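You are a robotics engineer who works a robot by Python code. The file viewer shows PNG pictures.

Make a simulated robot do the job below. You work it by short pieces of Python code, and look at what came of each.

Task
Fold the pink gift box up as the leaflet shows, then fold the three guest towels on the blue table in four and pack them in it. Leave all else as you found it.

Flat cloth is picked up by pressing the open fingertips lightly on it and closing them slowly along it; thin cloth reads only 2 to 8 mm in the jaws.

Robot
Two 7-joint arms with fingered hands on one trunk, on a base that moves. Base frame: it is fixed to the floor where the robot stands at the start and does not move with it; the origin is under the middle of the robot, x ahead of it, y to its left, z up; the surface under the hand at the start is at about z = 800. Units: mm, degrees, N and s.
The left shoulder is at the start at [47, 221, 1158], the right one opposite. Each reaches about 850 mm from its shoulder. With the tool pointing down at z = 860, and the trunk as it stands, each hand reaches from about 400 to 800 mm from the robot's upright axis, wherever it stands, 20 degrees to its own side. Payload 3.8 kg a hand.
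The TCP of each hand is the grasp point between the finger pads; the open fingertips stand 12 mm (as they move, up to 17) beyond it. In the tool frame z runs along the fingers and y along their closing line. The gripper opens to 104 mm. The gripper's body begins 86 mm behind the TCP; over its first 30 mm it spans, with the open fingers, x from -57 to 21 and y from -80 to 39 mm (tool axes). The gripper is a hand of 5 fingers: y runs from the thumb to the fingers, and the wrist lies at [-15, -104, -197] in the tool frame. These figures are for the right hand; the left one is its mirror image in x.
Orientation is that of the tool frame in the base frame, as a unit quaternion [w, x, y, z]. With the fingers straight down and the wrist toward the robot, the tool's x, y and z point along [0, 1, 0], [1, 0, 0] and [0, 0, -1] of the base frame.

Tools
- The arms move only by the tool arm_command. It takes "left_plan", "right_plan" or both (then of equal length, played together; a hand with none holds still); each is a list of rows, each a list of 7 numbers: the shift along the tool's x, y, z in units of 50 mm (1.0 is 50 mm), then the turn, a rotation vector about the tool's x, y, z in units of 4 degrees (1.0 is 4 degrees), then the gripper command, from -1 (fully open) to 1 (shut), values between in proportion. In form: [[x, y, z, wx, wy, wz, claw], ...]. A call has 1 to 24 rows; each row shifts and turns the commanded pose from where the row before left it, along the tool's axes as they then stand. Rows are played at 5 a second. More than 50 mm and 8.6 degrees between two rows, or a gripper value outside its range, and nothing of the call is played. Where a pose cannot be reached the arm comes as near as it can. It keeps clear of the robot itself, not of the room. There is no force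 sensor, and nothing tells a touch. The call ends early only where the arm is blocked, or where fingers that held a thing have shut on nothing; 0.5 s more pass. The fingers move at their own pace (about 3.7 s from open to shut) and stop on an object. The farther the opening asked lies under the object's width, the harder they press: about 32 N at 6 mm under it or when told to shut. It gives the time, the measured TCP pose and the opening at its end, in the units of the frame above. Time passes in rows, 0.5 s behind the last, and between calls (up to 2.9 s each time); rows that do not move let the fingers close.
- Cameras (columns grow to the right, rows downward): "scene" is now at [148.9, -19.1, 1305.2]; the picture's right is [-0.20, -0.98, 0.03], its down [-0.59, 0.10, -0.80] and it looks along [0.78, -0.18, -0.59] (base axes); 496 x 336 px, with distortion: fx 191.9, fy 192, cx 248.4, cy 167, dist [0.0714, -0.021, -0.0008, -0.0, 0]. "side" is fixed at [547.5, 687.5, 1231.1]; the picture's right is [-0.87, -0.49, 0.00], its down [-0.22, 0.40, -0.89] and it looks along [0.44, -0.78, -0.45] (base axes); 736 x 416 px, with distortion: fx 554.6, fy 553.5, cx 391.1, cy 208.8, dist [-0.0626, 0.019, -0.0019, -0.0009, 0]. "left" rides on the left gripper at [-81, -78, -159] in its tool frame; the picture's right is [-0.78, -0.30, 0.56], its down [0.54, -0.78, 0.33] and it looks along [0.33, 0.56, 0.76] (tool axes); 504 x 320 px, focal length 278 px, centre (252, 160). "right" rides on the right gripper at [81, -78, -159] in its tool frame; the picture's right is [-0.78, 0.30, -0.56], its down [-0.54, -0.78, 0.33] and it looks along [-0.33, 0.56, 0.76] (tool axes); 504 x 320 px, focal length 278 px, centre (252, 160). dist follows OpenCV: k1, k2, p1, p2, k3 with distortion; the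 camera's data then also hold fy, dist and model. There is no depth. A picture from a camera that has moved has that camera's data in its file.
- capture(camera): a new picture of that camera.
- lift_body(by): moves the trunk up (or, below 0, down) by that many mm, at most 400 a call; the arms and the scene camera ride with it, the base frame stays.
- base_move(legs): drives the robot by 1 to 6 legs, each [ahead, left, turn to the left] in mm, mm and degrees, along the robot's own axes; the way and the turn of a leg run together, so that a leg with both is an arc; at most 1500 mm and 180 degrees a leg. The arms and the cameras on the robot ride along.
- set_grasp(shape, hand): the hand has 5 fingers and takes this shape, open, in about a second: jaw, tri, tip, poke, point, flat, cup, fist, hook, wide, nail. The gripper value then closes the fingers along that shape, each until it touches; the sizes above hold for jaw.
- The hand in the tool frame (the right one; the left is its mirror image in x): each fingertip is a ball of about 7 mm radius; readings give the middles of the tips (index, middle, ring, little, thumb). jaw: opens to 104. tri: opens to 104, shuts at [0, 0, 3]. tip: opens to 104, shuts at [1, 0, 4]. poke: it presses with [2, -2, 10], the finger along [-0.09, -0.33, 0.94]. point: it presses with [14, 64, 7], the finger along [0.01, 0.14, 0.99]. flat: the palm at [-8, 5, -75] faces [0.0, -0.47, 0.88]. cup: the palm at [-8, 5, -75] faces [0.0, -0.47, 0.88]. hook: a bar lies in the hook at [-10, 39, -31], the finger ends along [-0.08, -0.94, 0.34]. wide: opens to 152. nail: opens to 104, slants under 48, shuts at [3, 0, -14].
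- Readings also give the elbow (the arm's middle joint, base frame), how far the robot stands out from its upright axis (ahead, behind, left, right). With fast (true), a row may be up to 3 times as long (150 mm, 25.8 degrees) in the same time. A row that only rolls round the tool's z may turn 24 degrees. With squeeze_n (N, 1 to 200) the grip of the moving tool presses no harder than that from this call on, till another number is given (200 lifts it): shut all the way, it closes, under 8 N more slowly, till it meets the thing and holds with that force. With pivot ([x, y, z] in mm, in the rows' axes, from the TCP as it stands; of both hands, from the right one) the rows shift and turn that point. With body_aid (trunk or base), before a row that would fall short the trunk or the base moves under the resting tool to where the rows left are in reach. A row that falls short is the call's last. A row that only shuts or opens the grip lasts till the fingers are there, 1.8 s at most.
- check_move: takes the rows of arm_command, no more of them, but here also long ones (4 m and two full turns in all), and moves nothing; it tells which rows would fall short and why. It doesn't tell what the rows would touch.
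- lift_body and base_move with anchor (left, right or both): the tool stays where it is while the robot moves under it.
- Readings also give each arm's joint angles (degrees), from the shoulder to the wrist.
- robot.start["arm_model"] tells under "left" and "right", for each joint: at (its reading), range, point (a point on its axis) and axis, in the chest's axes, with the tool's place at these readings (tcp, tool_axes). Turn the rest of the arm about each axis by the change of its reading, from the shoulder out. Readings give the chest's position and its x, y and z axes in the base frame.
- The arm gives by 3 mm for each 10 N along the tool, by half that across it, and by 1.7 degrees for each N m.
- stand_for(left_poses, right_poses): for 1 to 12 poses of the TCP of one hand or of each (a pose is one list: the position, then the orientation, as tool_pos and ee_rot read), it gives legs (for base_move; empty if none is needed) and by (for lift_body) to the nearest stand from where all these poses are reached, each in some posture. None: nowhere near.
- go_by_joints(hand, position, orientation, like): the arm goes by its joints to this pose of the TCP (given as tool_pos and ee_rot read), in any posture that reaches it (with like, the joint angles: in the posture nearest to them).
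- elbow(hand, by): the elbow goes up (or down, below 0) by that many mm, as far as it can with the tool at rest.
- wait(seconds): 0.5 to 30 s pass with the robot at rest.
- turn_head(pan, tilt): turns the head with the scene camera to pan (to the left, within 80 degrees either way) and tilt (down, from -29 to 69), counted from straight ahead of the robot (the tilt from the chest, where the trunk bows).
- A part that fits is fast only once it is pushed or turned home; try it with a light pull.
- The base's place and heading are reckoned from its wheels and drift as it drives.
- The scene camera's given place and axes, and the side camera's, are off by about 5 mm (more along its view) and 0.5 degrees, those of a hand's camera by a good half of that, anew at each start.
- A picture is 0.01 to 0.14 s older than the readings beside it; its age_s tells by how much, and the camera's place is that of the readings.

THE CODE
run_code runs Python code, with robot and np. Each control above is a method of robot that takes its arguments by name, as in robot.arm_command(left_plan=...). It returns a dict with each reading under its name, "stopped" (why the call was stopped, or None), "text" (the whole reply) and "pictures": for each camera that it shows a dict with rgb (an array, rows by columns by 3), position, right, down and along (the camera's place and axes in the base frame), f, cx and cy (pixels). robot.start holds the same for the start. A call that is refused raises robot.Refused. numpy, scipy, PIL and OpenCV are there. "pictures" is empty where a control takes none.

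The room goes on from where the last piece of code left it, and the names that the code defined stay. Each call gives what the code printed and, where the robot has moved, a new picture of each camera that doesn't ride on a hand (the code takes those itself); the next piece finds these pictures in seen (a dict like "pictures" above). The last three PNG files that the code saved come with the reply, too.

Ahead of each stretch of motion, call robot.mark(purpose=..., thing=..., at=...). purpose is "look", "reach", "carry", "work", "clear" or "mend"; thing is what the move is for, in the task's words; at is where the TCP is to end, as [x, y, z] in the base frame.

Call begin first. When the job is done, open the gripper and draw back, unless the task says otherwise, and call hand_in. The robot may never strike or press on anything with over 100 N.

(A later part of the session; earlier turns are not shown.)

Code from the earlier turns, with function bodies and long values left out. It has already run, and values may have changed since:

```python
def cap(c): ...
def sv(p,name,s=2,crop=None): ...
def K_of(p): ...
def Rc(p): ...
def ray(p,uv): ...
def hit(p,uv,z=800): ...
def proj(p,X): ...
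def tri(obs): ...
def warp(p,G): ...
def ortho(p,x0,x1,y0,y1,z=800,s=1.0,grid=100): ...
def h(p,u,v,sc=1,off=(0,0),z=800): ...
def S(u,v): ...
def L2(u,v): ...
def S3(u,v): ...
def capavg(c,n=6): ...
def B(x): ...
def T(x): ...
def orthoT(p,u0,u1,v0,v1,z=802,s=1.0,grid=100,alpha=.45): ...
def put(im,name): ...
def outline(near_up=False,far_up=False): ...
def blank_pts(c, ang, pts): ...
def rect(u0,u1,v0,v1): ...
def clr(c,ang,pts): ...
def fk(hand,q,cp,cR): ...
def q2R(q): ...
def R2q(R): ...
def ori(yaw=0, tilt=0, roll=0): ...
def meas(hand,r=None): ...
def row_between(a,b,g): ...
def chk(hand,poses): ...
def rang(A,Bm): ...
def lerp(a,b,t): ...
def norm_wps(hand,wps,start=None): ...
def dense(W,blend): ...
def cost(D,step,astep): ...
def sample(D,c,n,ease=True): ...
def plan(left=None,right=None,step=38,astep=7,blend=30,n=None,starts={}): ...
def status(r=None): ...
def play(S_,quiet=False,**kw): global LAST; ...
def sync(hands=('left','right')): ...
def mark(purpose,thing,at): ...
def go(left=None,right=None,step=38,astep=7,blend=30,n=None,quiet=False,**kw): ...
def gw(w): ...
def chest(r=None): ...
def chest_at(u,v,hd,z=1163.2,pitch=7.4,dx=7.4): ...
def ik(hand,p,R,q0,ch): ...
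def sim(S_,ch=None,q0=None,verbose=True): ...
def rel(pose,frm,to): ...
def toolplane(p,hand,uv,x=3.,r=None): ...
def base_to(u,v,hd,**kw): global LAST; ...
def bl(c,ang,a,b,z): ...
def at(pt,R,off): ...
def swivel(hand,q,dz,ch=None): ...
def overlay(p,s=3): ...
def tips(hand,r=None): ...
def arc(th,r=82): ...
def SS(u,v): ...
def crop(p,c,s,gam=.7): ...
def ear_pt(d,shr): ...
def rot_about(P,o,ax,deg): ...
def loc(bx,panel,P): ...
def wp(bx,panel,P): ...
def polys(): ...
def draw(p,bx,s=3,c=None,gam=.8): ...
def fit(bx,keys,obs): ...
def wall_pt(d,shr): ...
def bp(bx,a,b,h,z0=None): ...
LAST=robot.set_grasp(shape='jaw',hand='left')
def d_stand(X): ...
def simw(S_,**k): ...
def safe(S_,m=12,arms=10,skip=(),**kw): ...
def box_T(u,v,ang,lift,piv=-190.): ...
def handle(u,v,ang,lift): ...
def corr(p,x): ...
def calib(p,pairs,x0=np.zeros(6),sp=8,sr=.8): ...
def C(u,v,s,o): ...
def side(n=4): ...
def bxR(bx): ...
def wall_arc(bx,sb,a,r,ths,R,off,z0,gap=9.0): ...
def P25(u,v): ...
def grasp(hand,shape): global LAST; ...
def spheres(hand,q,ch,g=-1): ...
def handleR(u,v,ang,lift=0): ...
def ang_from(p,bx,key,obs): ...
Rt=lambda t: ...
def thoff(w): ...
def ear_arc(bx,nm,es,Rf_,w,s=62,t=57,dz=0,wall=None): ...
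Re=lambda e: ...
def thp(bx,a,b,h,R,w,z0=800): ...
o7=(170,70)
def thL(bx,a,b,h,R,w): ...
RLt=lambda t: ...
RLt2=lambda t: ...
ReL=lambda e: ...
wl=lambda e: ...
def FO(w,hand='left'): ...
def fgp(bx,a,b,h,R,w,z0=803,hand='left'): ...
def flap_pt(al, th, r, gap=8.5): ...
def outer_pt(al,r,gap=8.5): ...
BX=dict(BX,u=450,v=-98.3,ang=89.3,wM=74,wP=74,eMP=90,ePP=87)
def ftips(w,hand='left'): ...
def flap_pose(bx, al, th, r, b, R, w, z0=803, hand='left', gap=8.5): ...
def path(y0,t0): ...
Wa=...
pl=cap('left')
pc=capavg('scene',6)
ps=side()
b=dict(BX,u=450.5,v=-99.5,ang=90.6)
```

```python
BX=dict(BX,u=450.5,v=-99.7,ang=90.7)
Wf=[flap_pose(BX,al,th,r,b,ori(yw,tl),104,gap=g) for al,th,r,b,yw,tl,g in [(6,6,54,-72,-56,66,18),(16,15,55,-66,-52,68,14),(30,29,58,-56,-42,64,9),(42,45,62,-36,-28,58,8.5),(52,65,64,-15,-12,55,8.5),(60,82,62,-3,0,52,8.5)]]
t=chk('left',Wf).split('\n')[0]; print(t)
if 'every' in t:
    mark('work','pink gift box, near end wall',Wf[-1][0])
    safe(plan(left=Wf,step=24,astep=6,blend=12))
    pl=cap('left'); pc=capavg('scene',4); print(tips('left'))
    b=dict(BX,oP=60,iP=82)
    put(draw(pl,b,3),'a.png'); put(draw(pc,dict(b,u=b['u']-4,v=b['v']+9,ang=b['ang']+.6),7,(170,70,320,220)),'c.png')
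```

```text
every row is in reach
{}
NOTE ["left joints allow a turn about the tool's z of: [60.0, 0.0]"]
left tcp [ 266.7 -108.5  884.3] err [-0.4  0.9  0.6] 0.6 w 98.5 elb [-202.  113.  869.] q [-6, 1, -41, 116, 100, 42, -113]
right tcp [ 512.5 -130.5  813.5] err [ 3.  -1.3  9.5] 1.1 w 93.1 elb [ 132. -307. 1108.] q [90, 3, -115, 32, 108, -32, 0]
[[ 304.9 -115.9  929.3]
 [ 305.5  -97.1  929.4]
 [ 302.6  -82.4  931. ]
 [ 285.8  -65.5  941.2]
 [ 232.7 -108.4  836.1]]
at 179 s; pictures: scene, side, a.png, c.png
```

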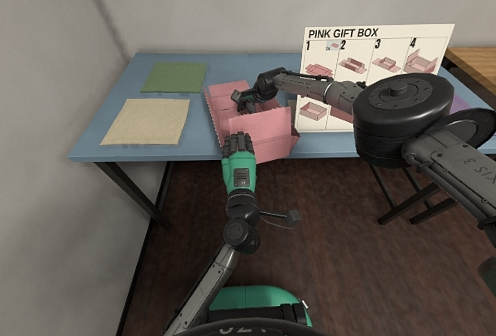

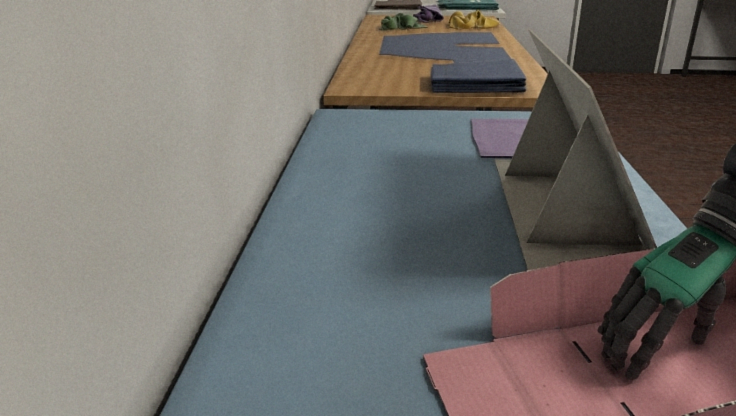

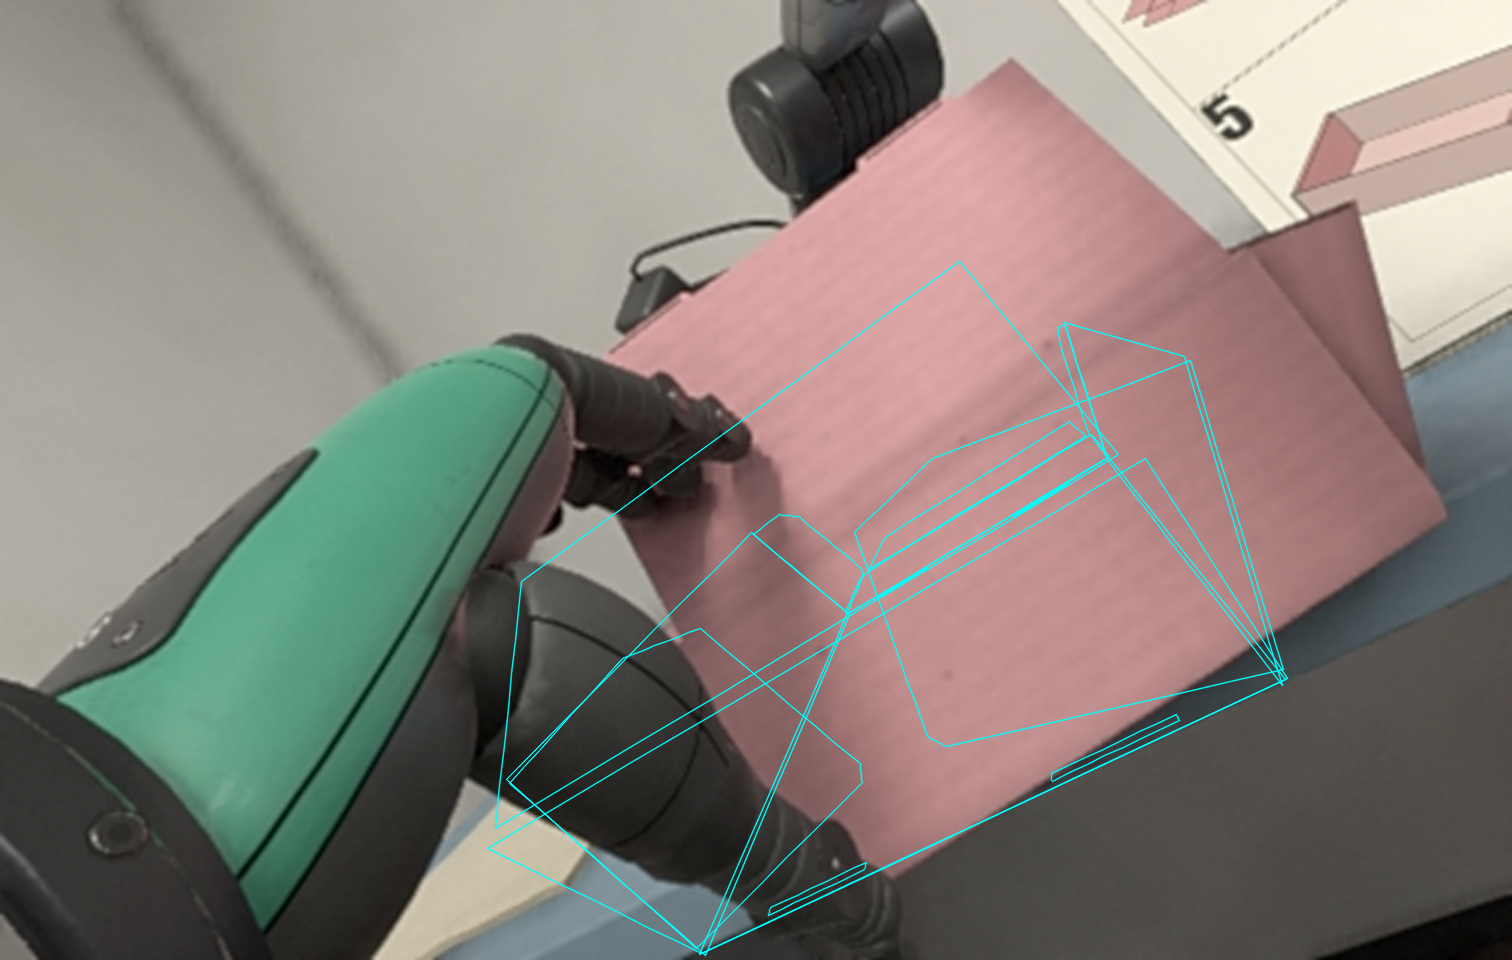

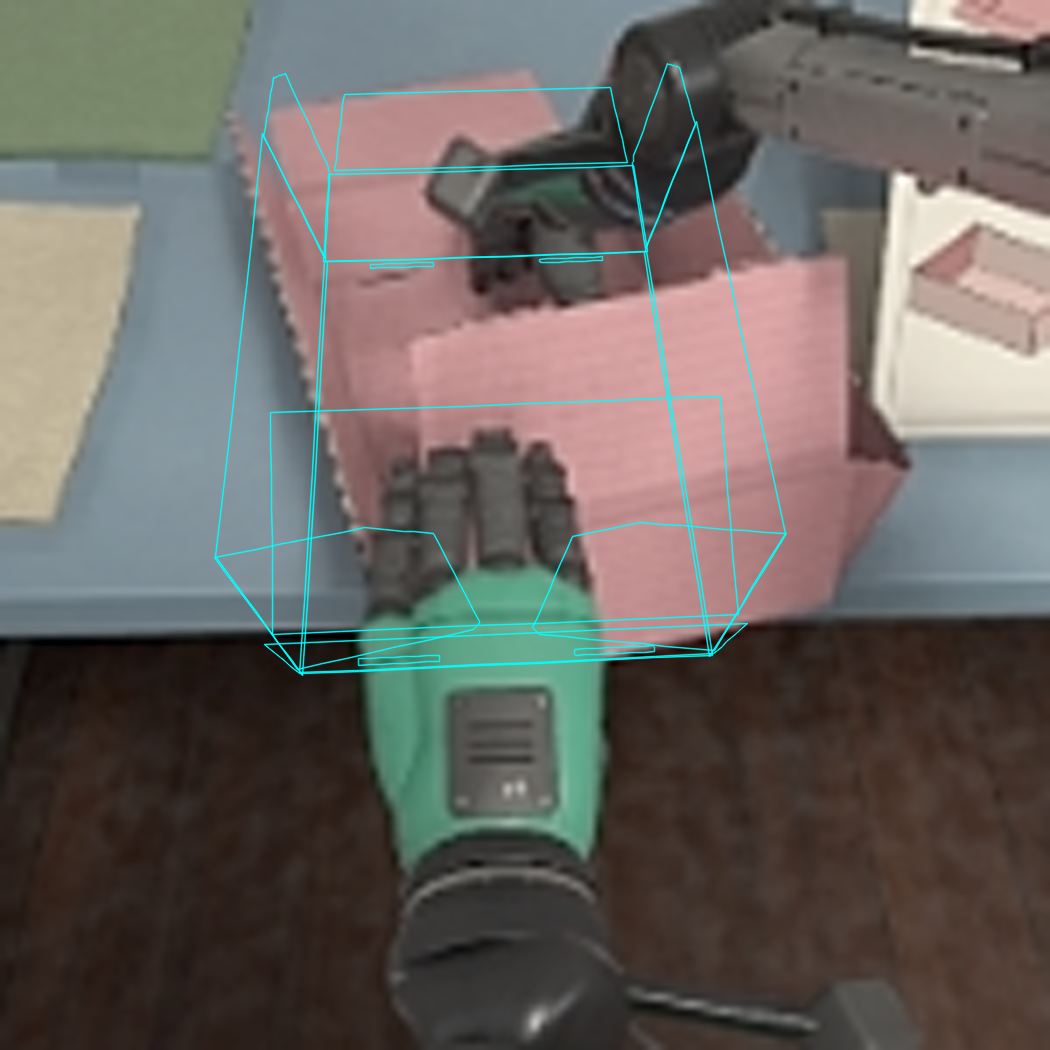

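```python
ps=side()
Z=(0,0)
obsL=[(pl,'iP',(321,86,-3),C(1012,60,3,Z)),(pl,'iP',(321,66.5,-3),C(943,103,3,Z)),(pl,'iP',(321,30.5,-3),C(860,165,3,Z)),(pl,'iP',(321,-30.5,-3),C(692,297,3,Z)),(pl,'oP',(231,93,-3),C(1248,252,3,Z)),(pl,'b',(148,93,-3),C(1447,517,3,Z)),(pl,'wP',(148,175,-3),C(1355,202,3,Z))]
obsS=[(ps,'iM',(-321,86),(424,355)),(ps,'b',(-142.7,66.5),(574,341)),(ps,'b',(-142.7,30.5),(590,362)),(ps,'b',(-142.7,-30.5),(621,403))]
b=fit(dict(BX,ang=102,oP=75,iP=35,v=-115),['u','v','ang','oP','iP','wP','lift'],obsL+obsS)
put(draw(pl,b,3),'a.png'); put(draw(ps,b,4,(420,230,736,416)),'b.png'); put(draw(pc,dict(b,u=b['u']-4,v=b['v']+9,ang=b['ang']+.6),7,(170,70,320,220)),'c.png')
print(tips('right'),LAST['right_fingertips'])
```

```text
{'u': 452.8, 'v': -125.6, 'ang': 101.6, 'oP': 95.4, 'iP': 17.8, 'wP': 74.6, 'lift': 2.0} res px [1.2 3.3 4.4 0.3 0.2 7.1 0.2 0.9 1.1 1.4 3.5]
[[ 561.3  -99.   811.1]
 [ 572.1 -112.3  811.6]
 [ 577.7 -129.   815. ]
 [ 580.9 -143.6  832.9]
 [ 462.6 -154.7  811.2]] [[6.1, 57.7, 3.5], [-10.6, 61.3, 3.1], [-28.1, 58.8, -0.3], [-42.6, 55.4, -18.2], [1.0, -55.5, 1.2]]
at 181 s; pictures: a.png, b.png, c.png
```

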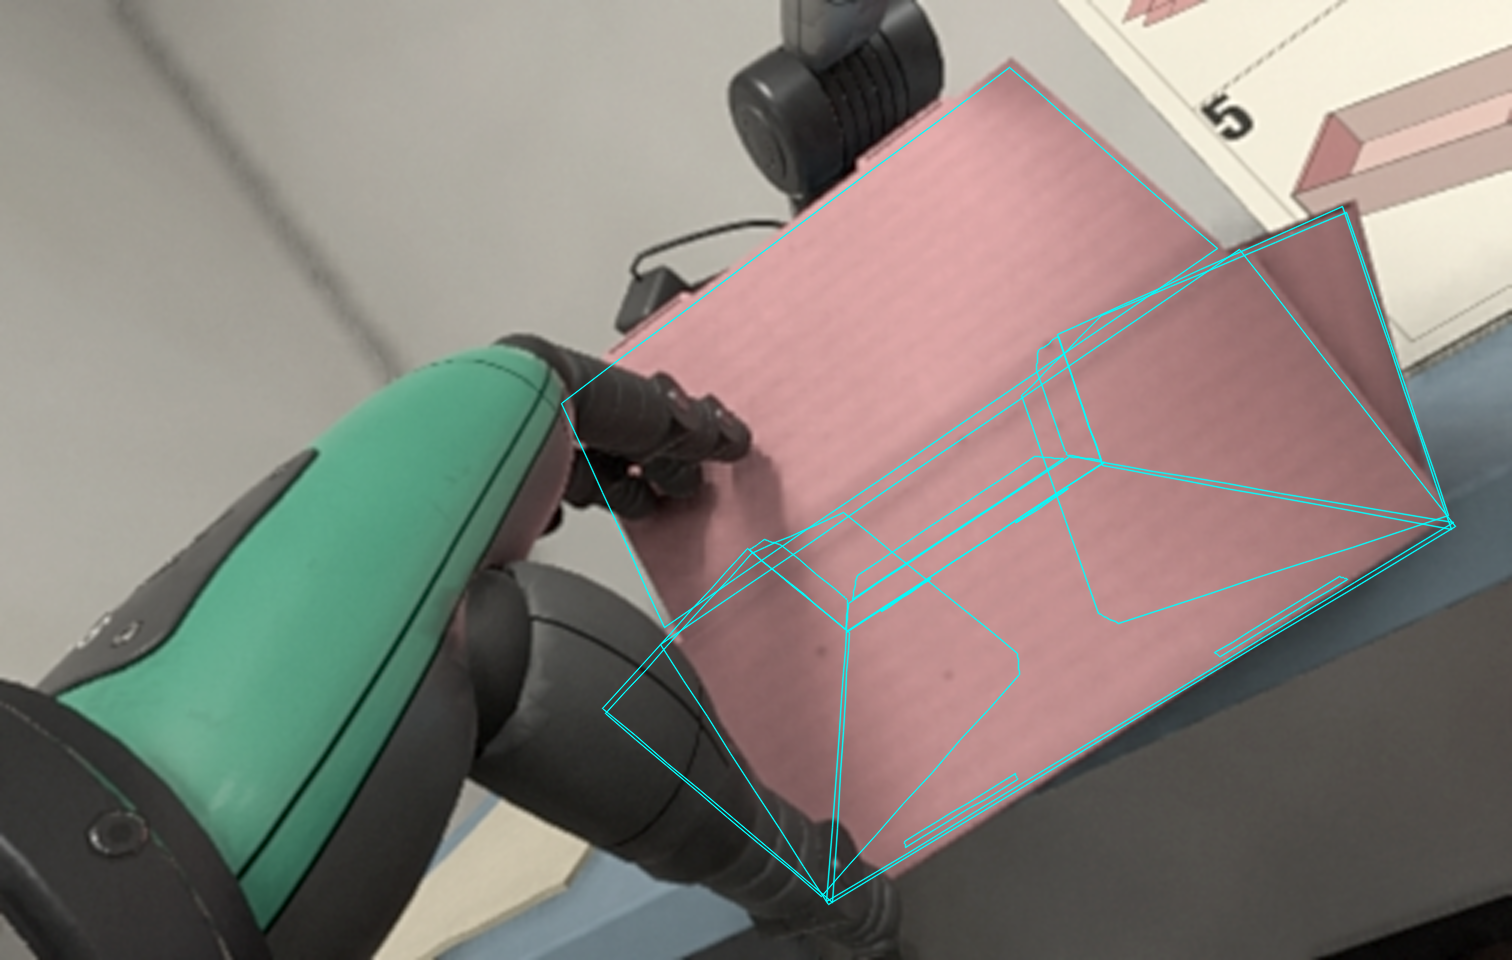

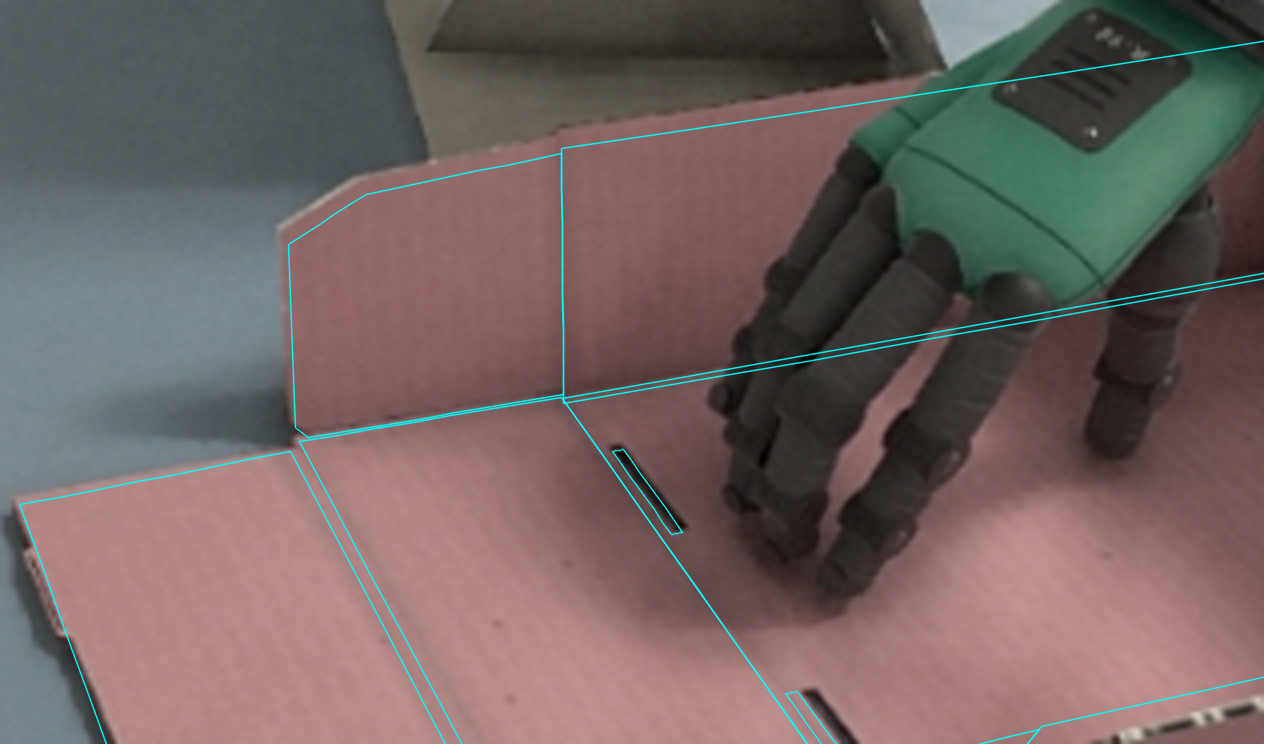

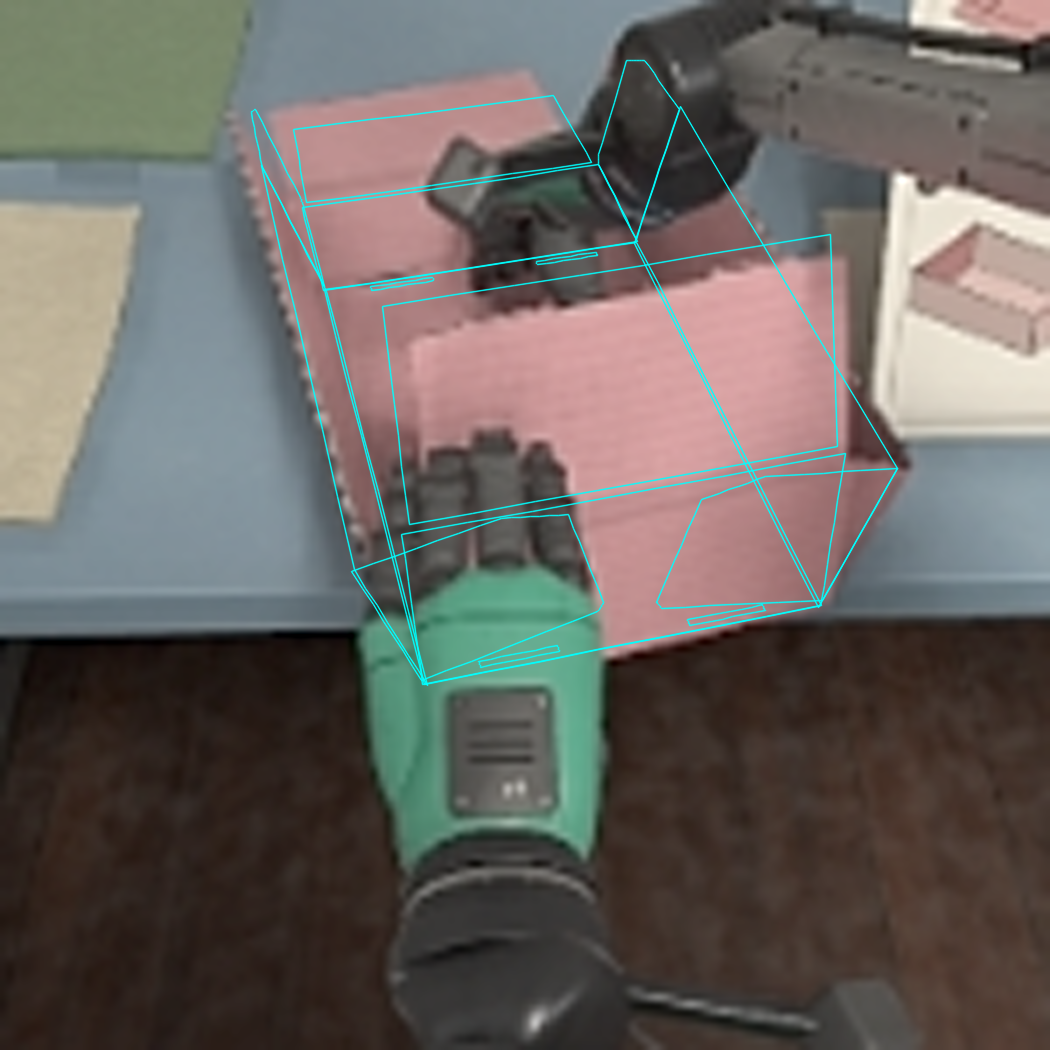

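```python
def shiftcam(p,d):
    q=dict(p); q['position']=np.array(p['position'])+B(np.array(d,float)); return q
SCO=[4,-9,0]
pcs=shiftcam(pc,SCO)
obsC=[(pcs,'iP',(321,-86,-1.5),C(412,342,7,o7)),(pcs,'iP',(321,86,-1.5),C(845,257,7,o7)),(pcs,'b',(148,93,-3),C(828,603,7,o7)),(pcs,'wP',(148,175,-1.5),C(912,463,7,o7)),(pcs,'iM',(-321,-86),C(270,108,7,o7)),(pcs,'iM',(-321,86),C(527,70,7,o7))]
b0=dict(BX,ang=102,oP=85,iP=25,v=-125)
bC=fit(b0,['u','v','ang','oP','iP','wP'],obsC)
bL=fit(b0,['u','v','ang','oP','iP','wP'],obsL)
bS=fit(b0,['u','v','ang'],obsS)
b=fit(b0,['u','v','ang','oP','iP','wP'],obsL+obsS+obsC)
put(draw(pl,bL,3),'a.png'); put(draw(pcs,b,7,(170,70,320,220)),'c.png')
pr=cap('right'); put(draw(pr,b,2),'b.png')
```

```text
{'u': 457.7, 'v': -126.2, 'ang': 104.8, 'oP': 84.2, 'iP': 37.1, 'wP': 73.7} res px [0.5 0.1 0.7 0.2 0.9 0.7]
{'u': 447.1, 'v': -106.8, 'ang': 112.9, 'oP': 96.0, 'iP': 11.3, 'wP': 71.9} res px [1.4 5.4 1.  4.3 4.1 0.8 4.3]
{'u': 453.6, 'v': -126.1, 'ang': 103.6} res px [0.1 0.6 0.3 0.8]
{'u': 454.8, 'v': -122.7, 'ang': 103.2, 'oP': 99.1, 'iP': 8.5, 'wP': 75.9} res px [ 1.4  5.5  3.4  0.4  6.7 10.1  6.2  1.2  2.   1.9  1.3  4.8  2.4  1.9
  3.2  1.3  2. ]
at 182 s; pictures: a.png, c.png, b.png
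```

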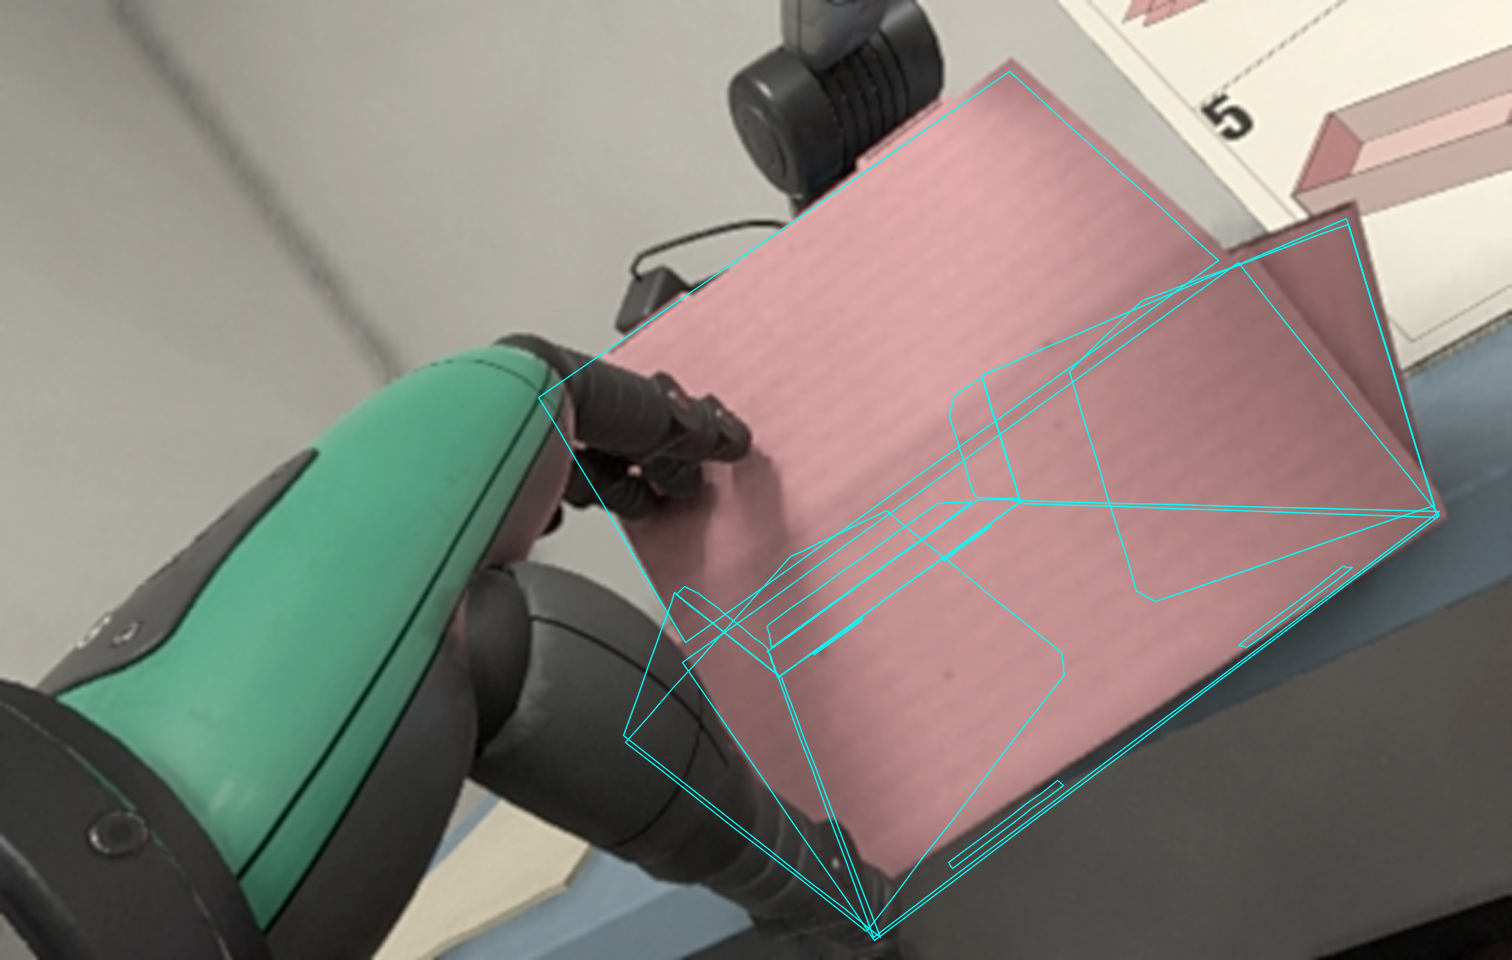

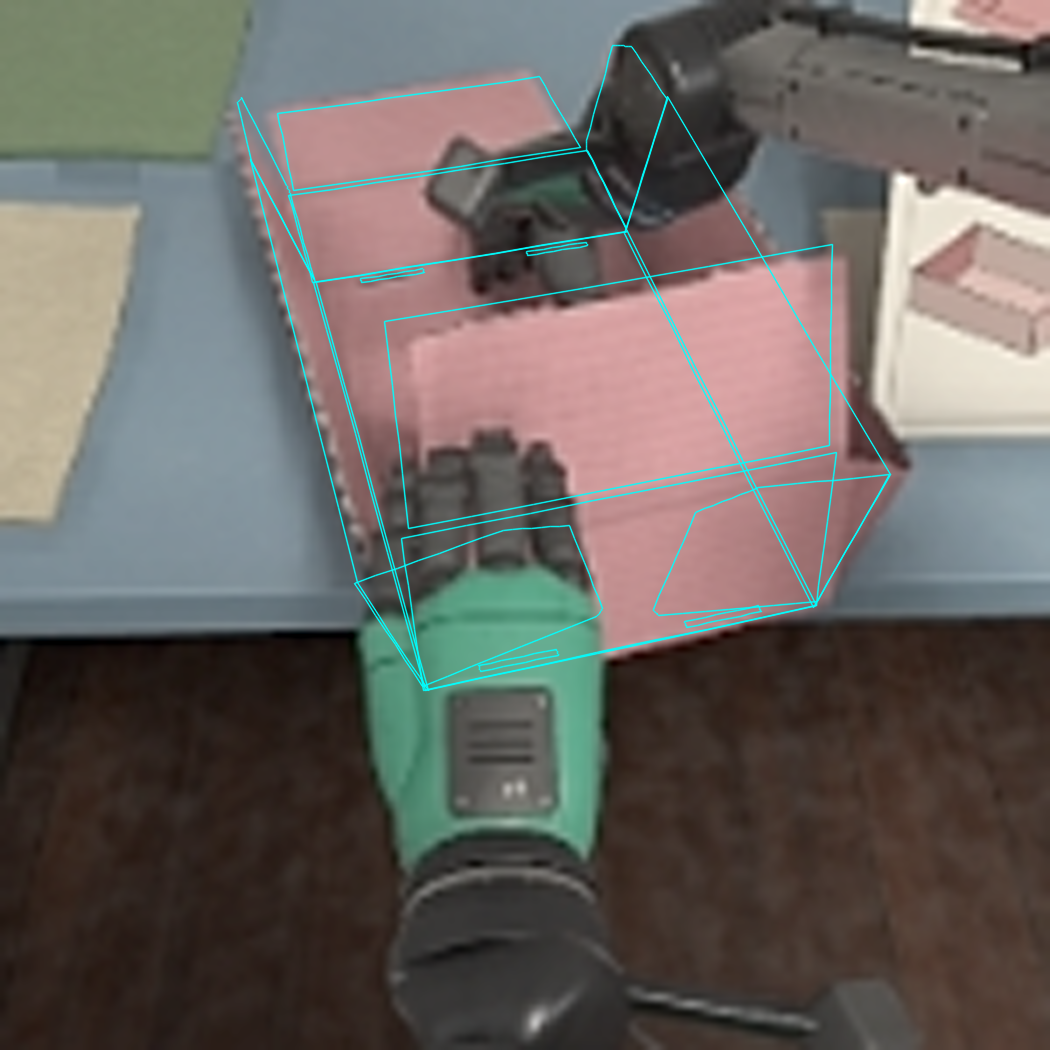

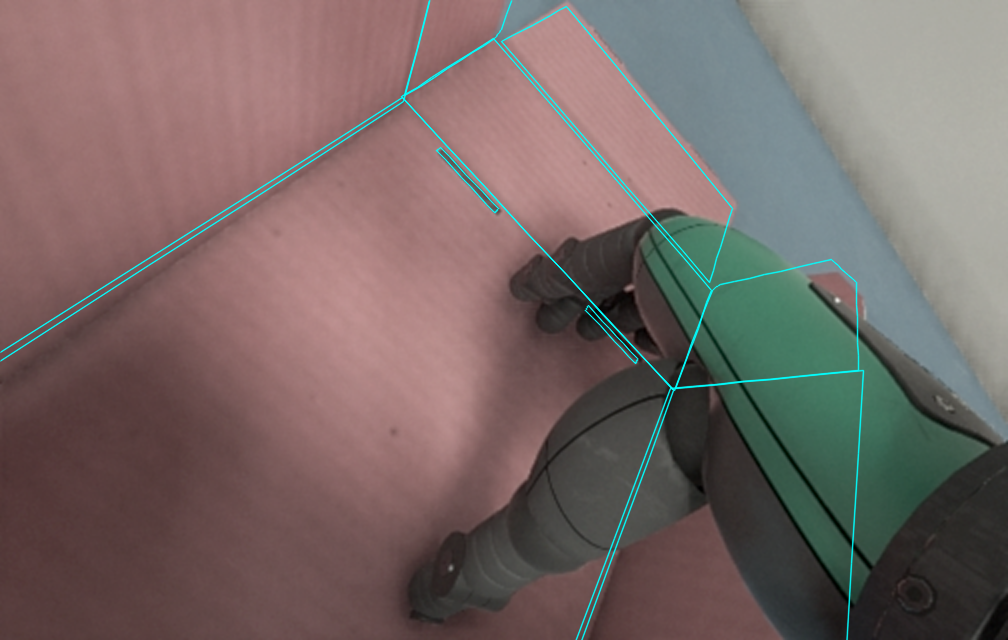

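```python
obsL2=obsL+[(pl,'oP',(231,-93,-3),C(678,642,3,Z))]
b1=fit(dict(bC),['u','v','z','ang','lift','roll'],obsL2)
b2=fit(dict(bC),['u','v','z','ang','oP','iP','wP'],obsL2)
put(draw(pl,b1,3),'a.png'); put(draw(pl,b2,3),'b.png'); put(draw(pcs,bC,7,(170,70,320,220)),'c.png')
for bb in (bC,b1,b2):
    Rb=bxR(bb); print(((tips('left')-[bb['u'],bb['v'],bb['z']])@Rb.T+[-148,0,3]).round(), wp(bb,'b',(148,0)).round(1))
print(flap_pt(84,37,45))
```

```text
{'u': 480.0, 'v': -149.9, 'z': 813.0, 'ang': 90.5, 'lift': -1.9, 'roll': 1.9} res px [3.6 4.9 5.8 7.9 0.7 4.7 4.5 1.3]
{'u': 459.7, 'v': -121.7, 'z': 807.4, 'ang': 104.4, 'oP': 96.2, 'iP': 16.3, 'wP': 73.6} res px [0.4 4.7 2.4 3.4 0.6 0.1 0.2 1.1]
[[  -3.  -49.  129.]
 [  -8.  -67.  129.]
 [  -9.  -82.  131.]
 [   3. -103.  141.]
 [  65.  -75.   36.]] [ 314.6 -164.   803.4]
[[ 23. -31. 126.]
 [ 22. -50. 127.]
 [ 25. -65. 129.]
 [ 41. -82. 140.]
 [ 98. -43.  36.]] [ 332.1 -151.2  808.1]
[[  0. -44. 125.]
 [ -5. -62. 125.]
 [ -6. -77. 127.]
 [  6. -98. 137.]
 [ 69. -69.  32.]] [ 316.3 -158.5  807.4]
[ -9.10323847 133.3142547 ]
at 182 s; pictures: a.png, b.png, c.png
```

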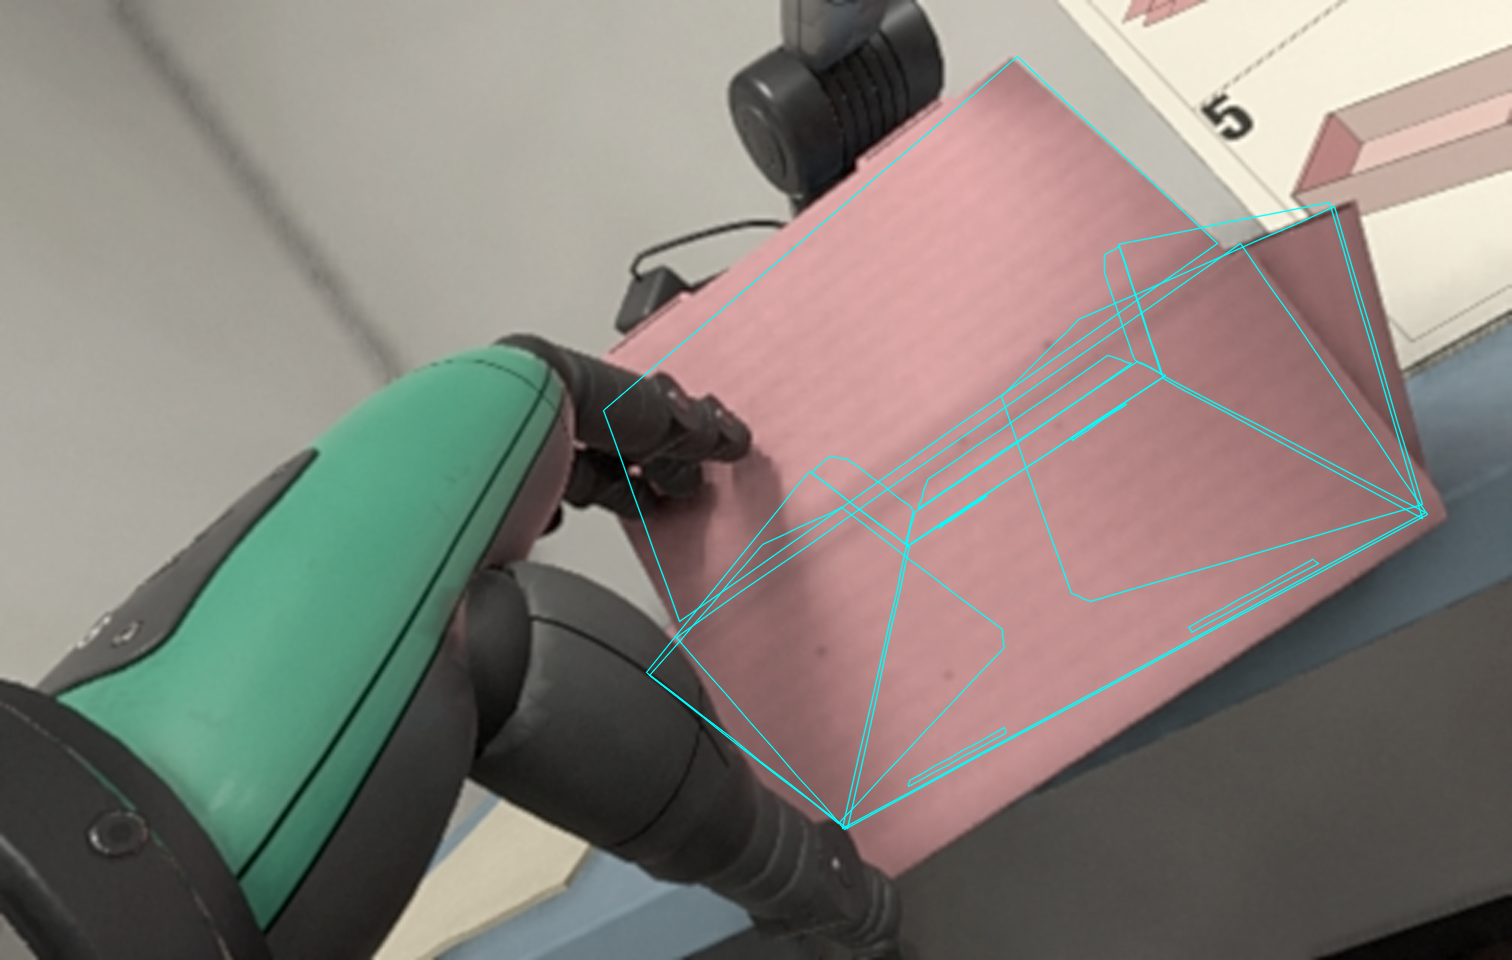

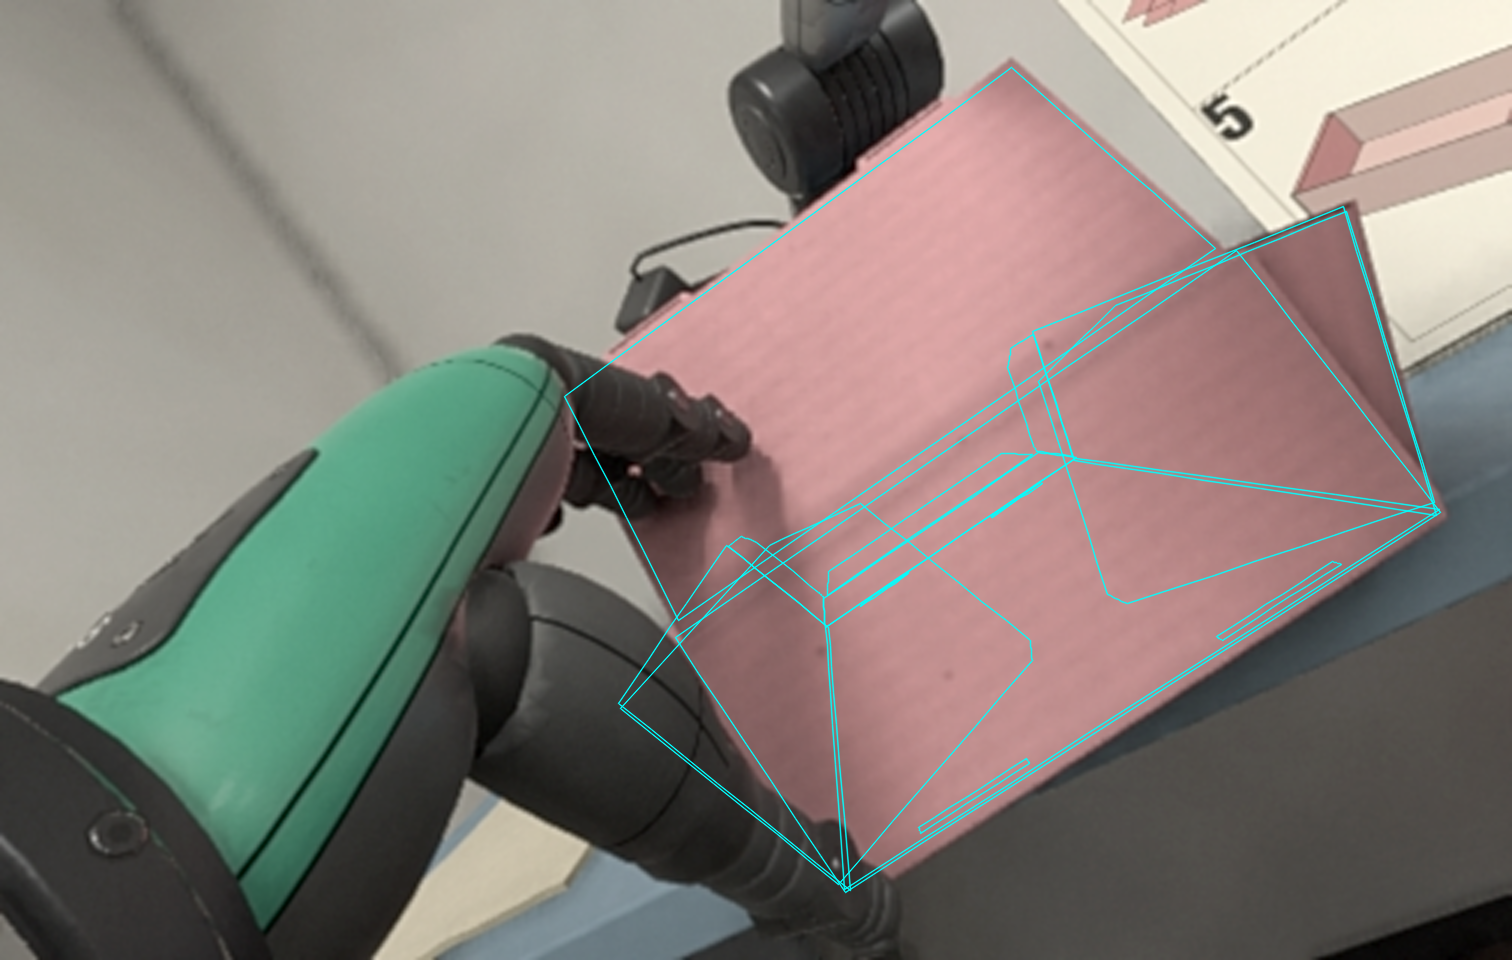

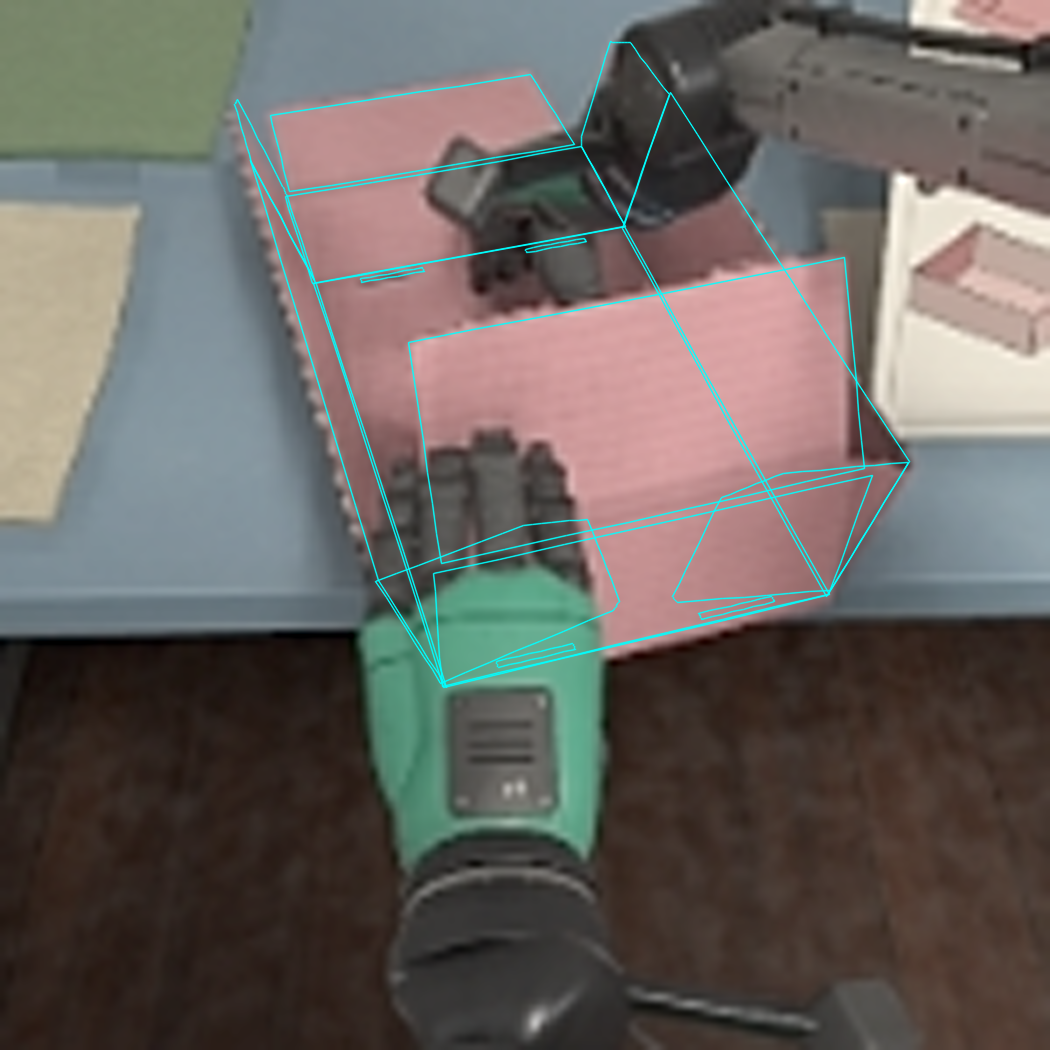

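```python
BX=dict(BX,u=459.1,v=-125.2,ang=104,oP=91,iP=27,z=804)
Z0=804
Wf=[flap_pose(BX,al,th,r,b,ori(yw,tl),104,z0=Z0) for al,th,r,b,yw,tl in [(91,33,64,-38,7,52),(92,52,68,-12,14,48),(92,72,68,-3,14,40)]]
t=chk('left',Wf).split('\n')[0]; print(t)
if 'every' in t:
    mark('work','pink gift box, near inner wall',Wf[-1][0])
    safe(plan(left=Wf,step=15,astep=5,blend=10),arms=8)
    pl=cap('left'); pc=capavg('scene',4); pcs=shiftcam(pc,SCO); print(tips('left'))
    b=dict(BX,oP=92,iP=72)
    put(draw(pl,b,3),'a.png'); put(draw(pcs,b,7,(170,70,320,220)),'c.png')
```

```text
every row is in reach
{'arms': 28}
NOTE ["left joints allow a turn about the tool's z of: [50.0, 0.0]"]
left tcp [ 338.6 -163.1  886.8] err [-0.9  0.2  1.5] 0.6 w 98.9 elb [-46.  65. 892.] q [26, -7, -53, 92, 120, 76, -113]
right tcp [ 512.3 -129.3  813.9] err [ 2.7 -0.1  9.9] 1.8 w 103.7 elb [ 132. -309. 1109.] q [90, 4, -115, 33, 108, -32, 1]
[[ 385.2 -158.4  922.5]
 [ 382.5 -141.   923.1]
 [ 375.8 -127.   924.9]
 [ 358.  -113.8  938.3]
 [ 296.4 -173.4  846.7]]
at 185 s; pictures: scene, side, a.png, c.png
```

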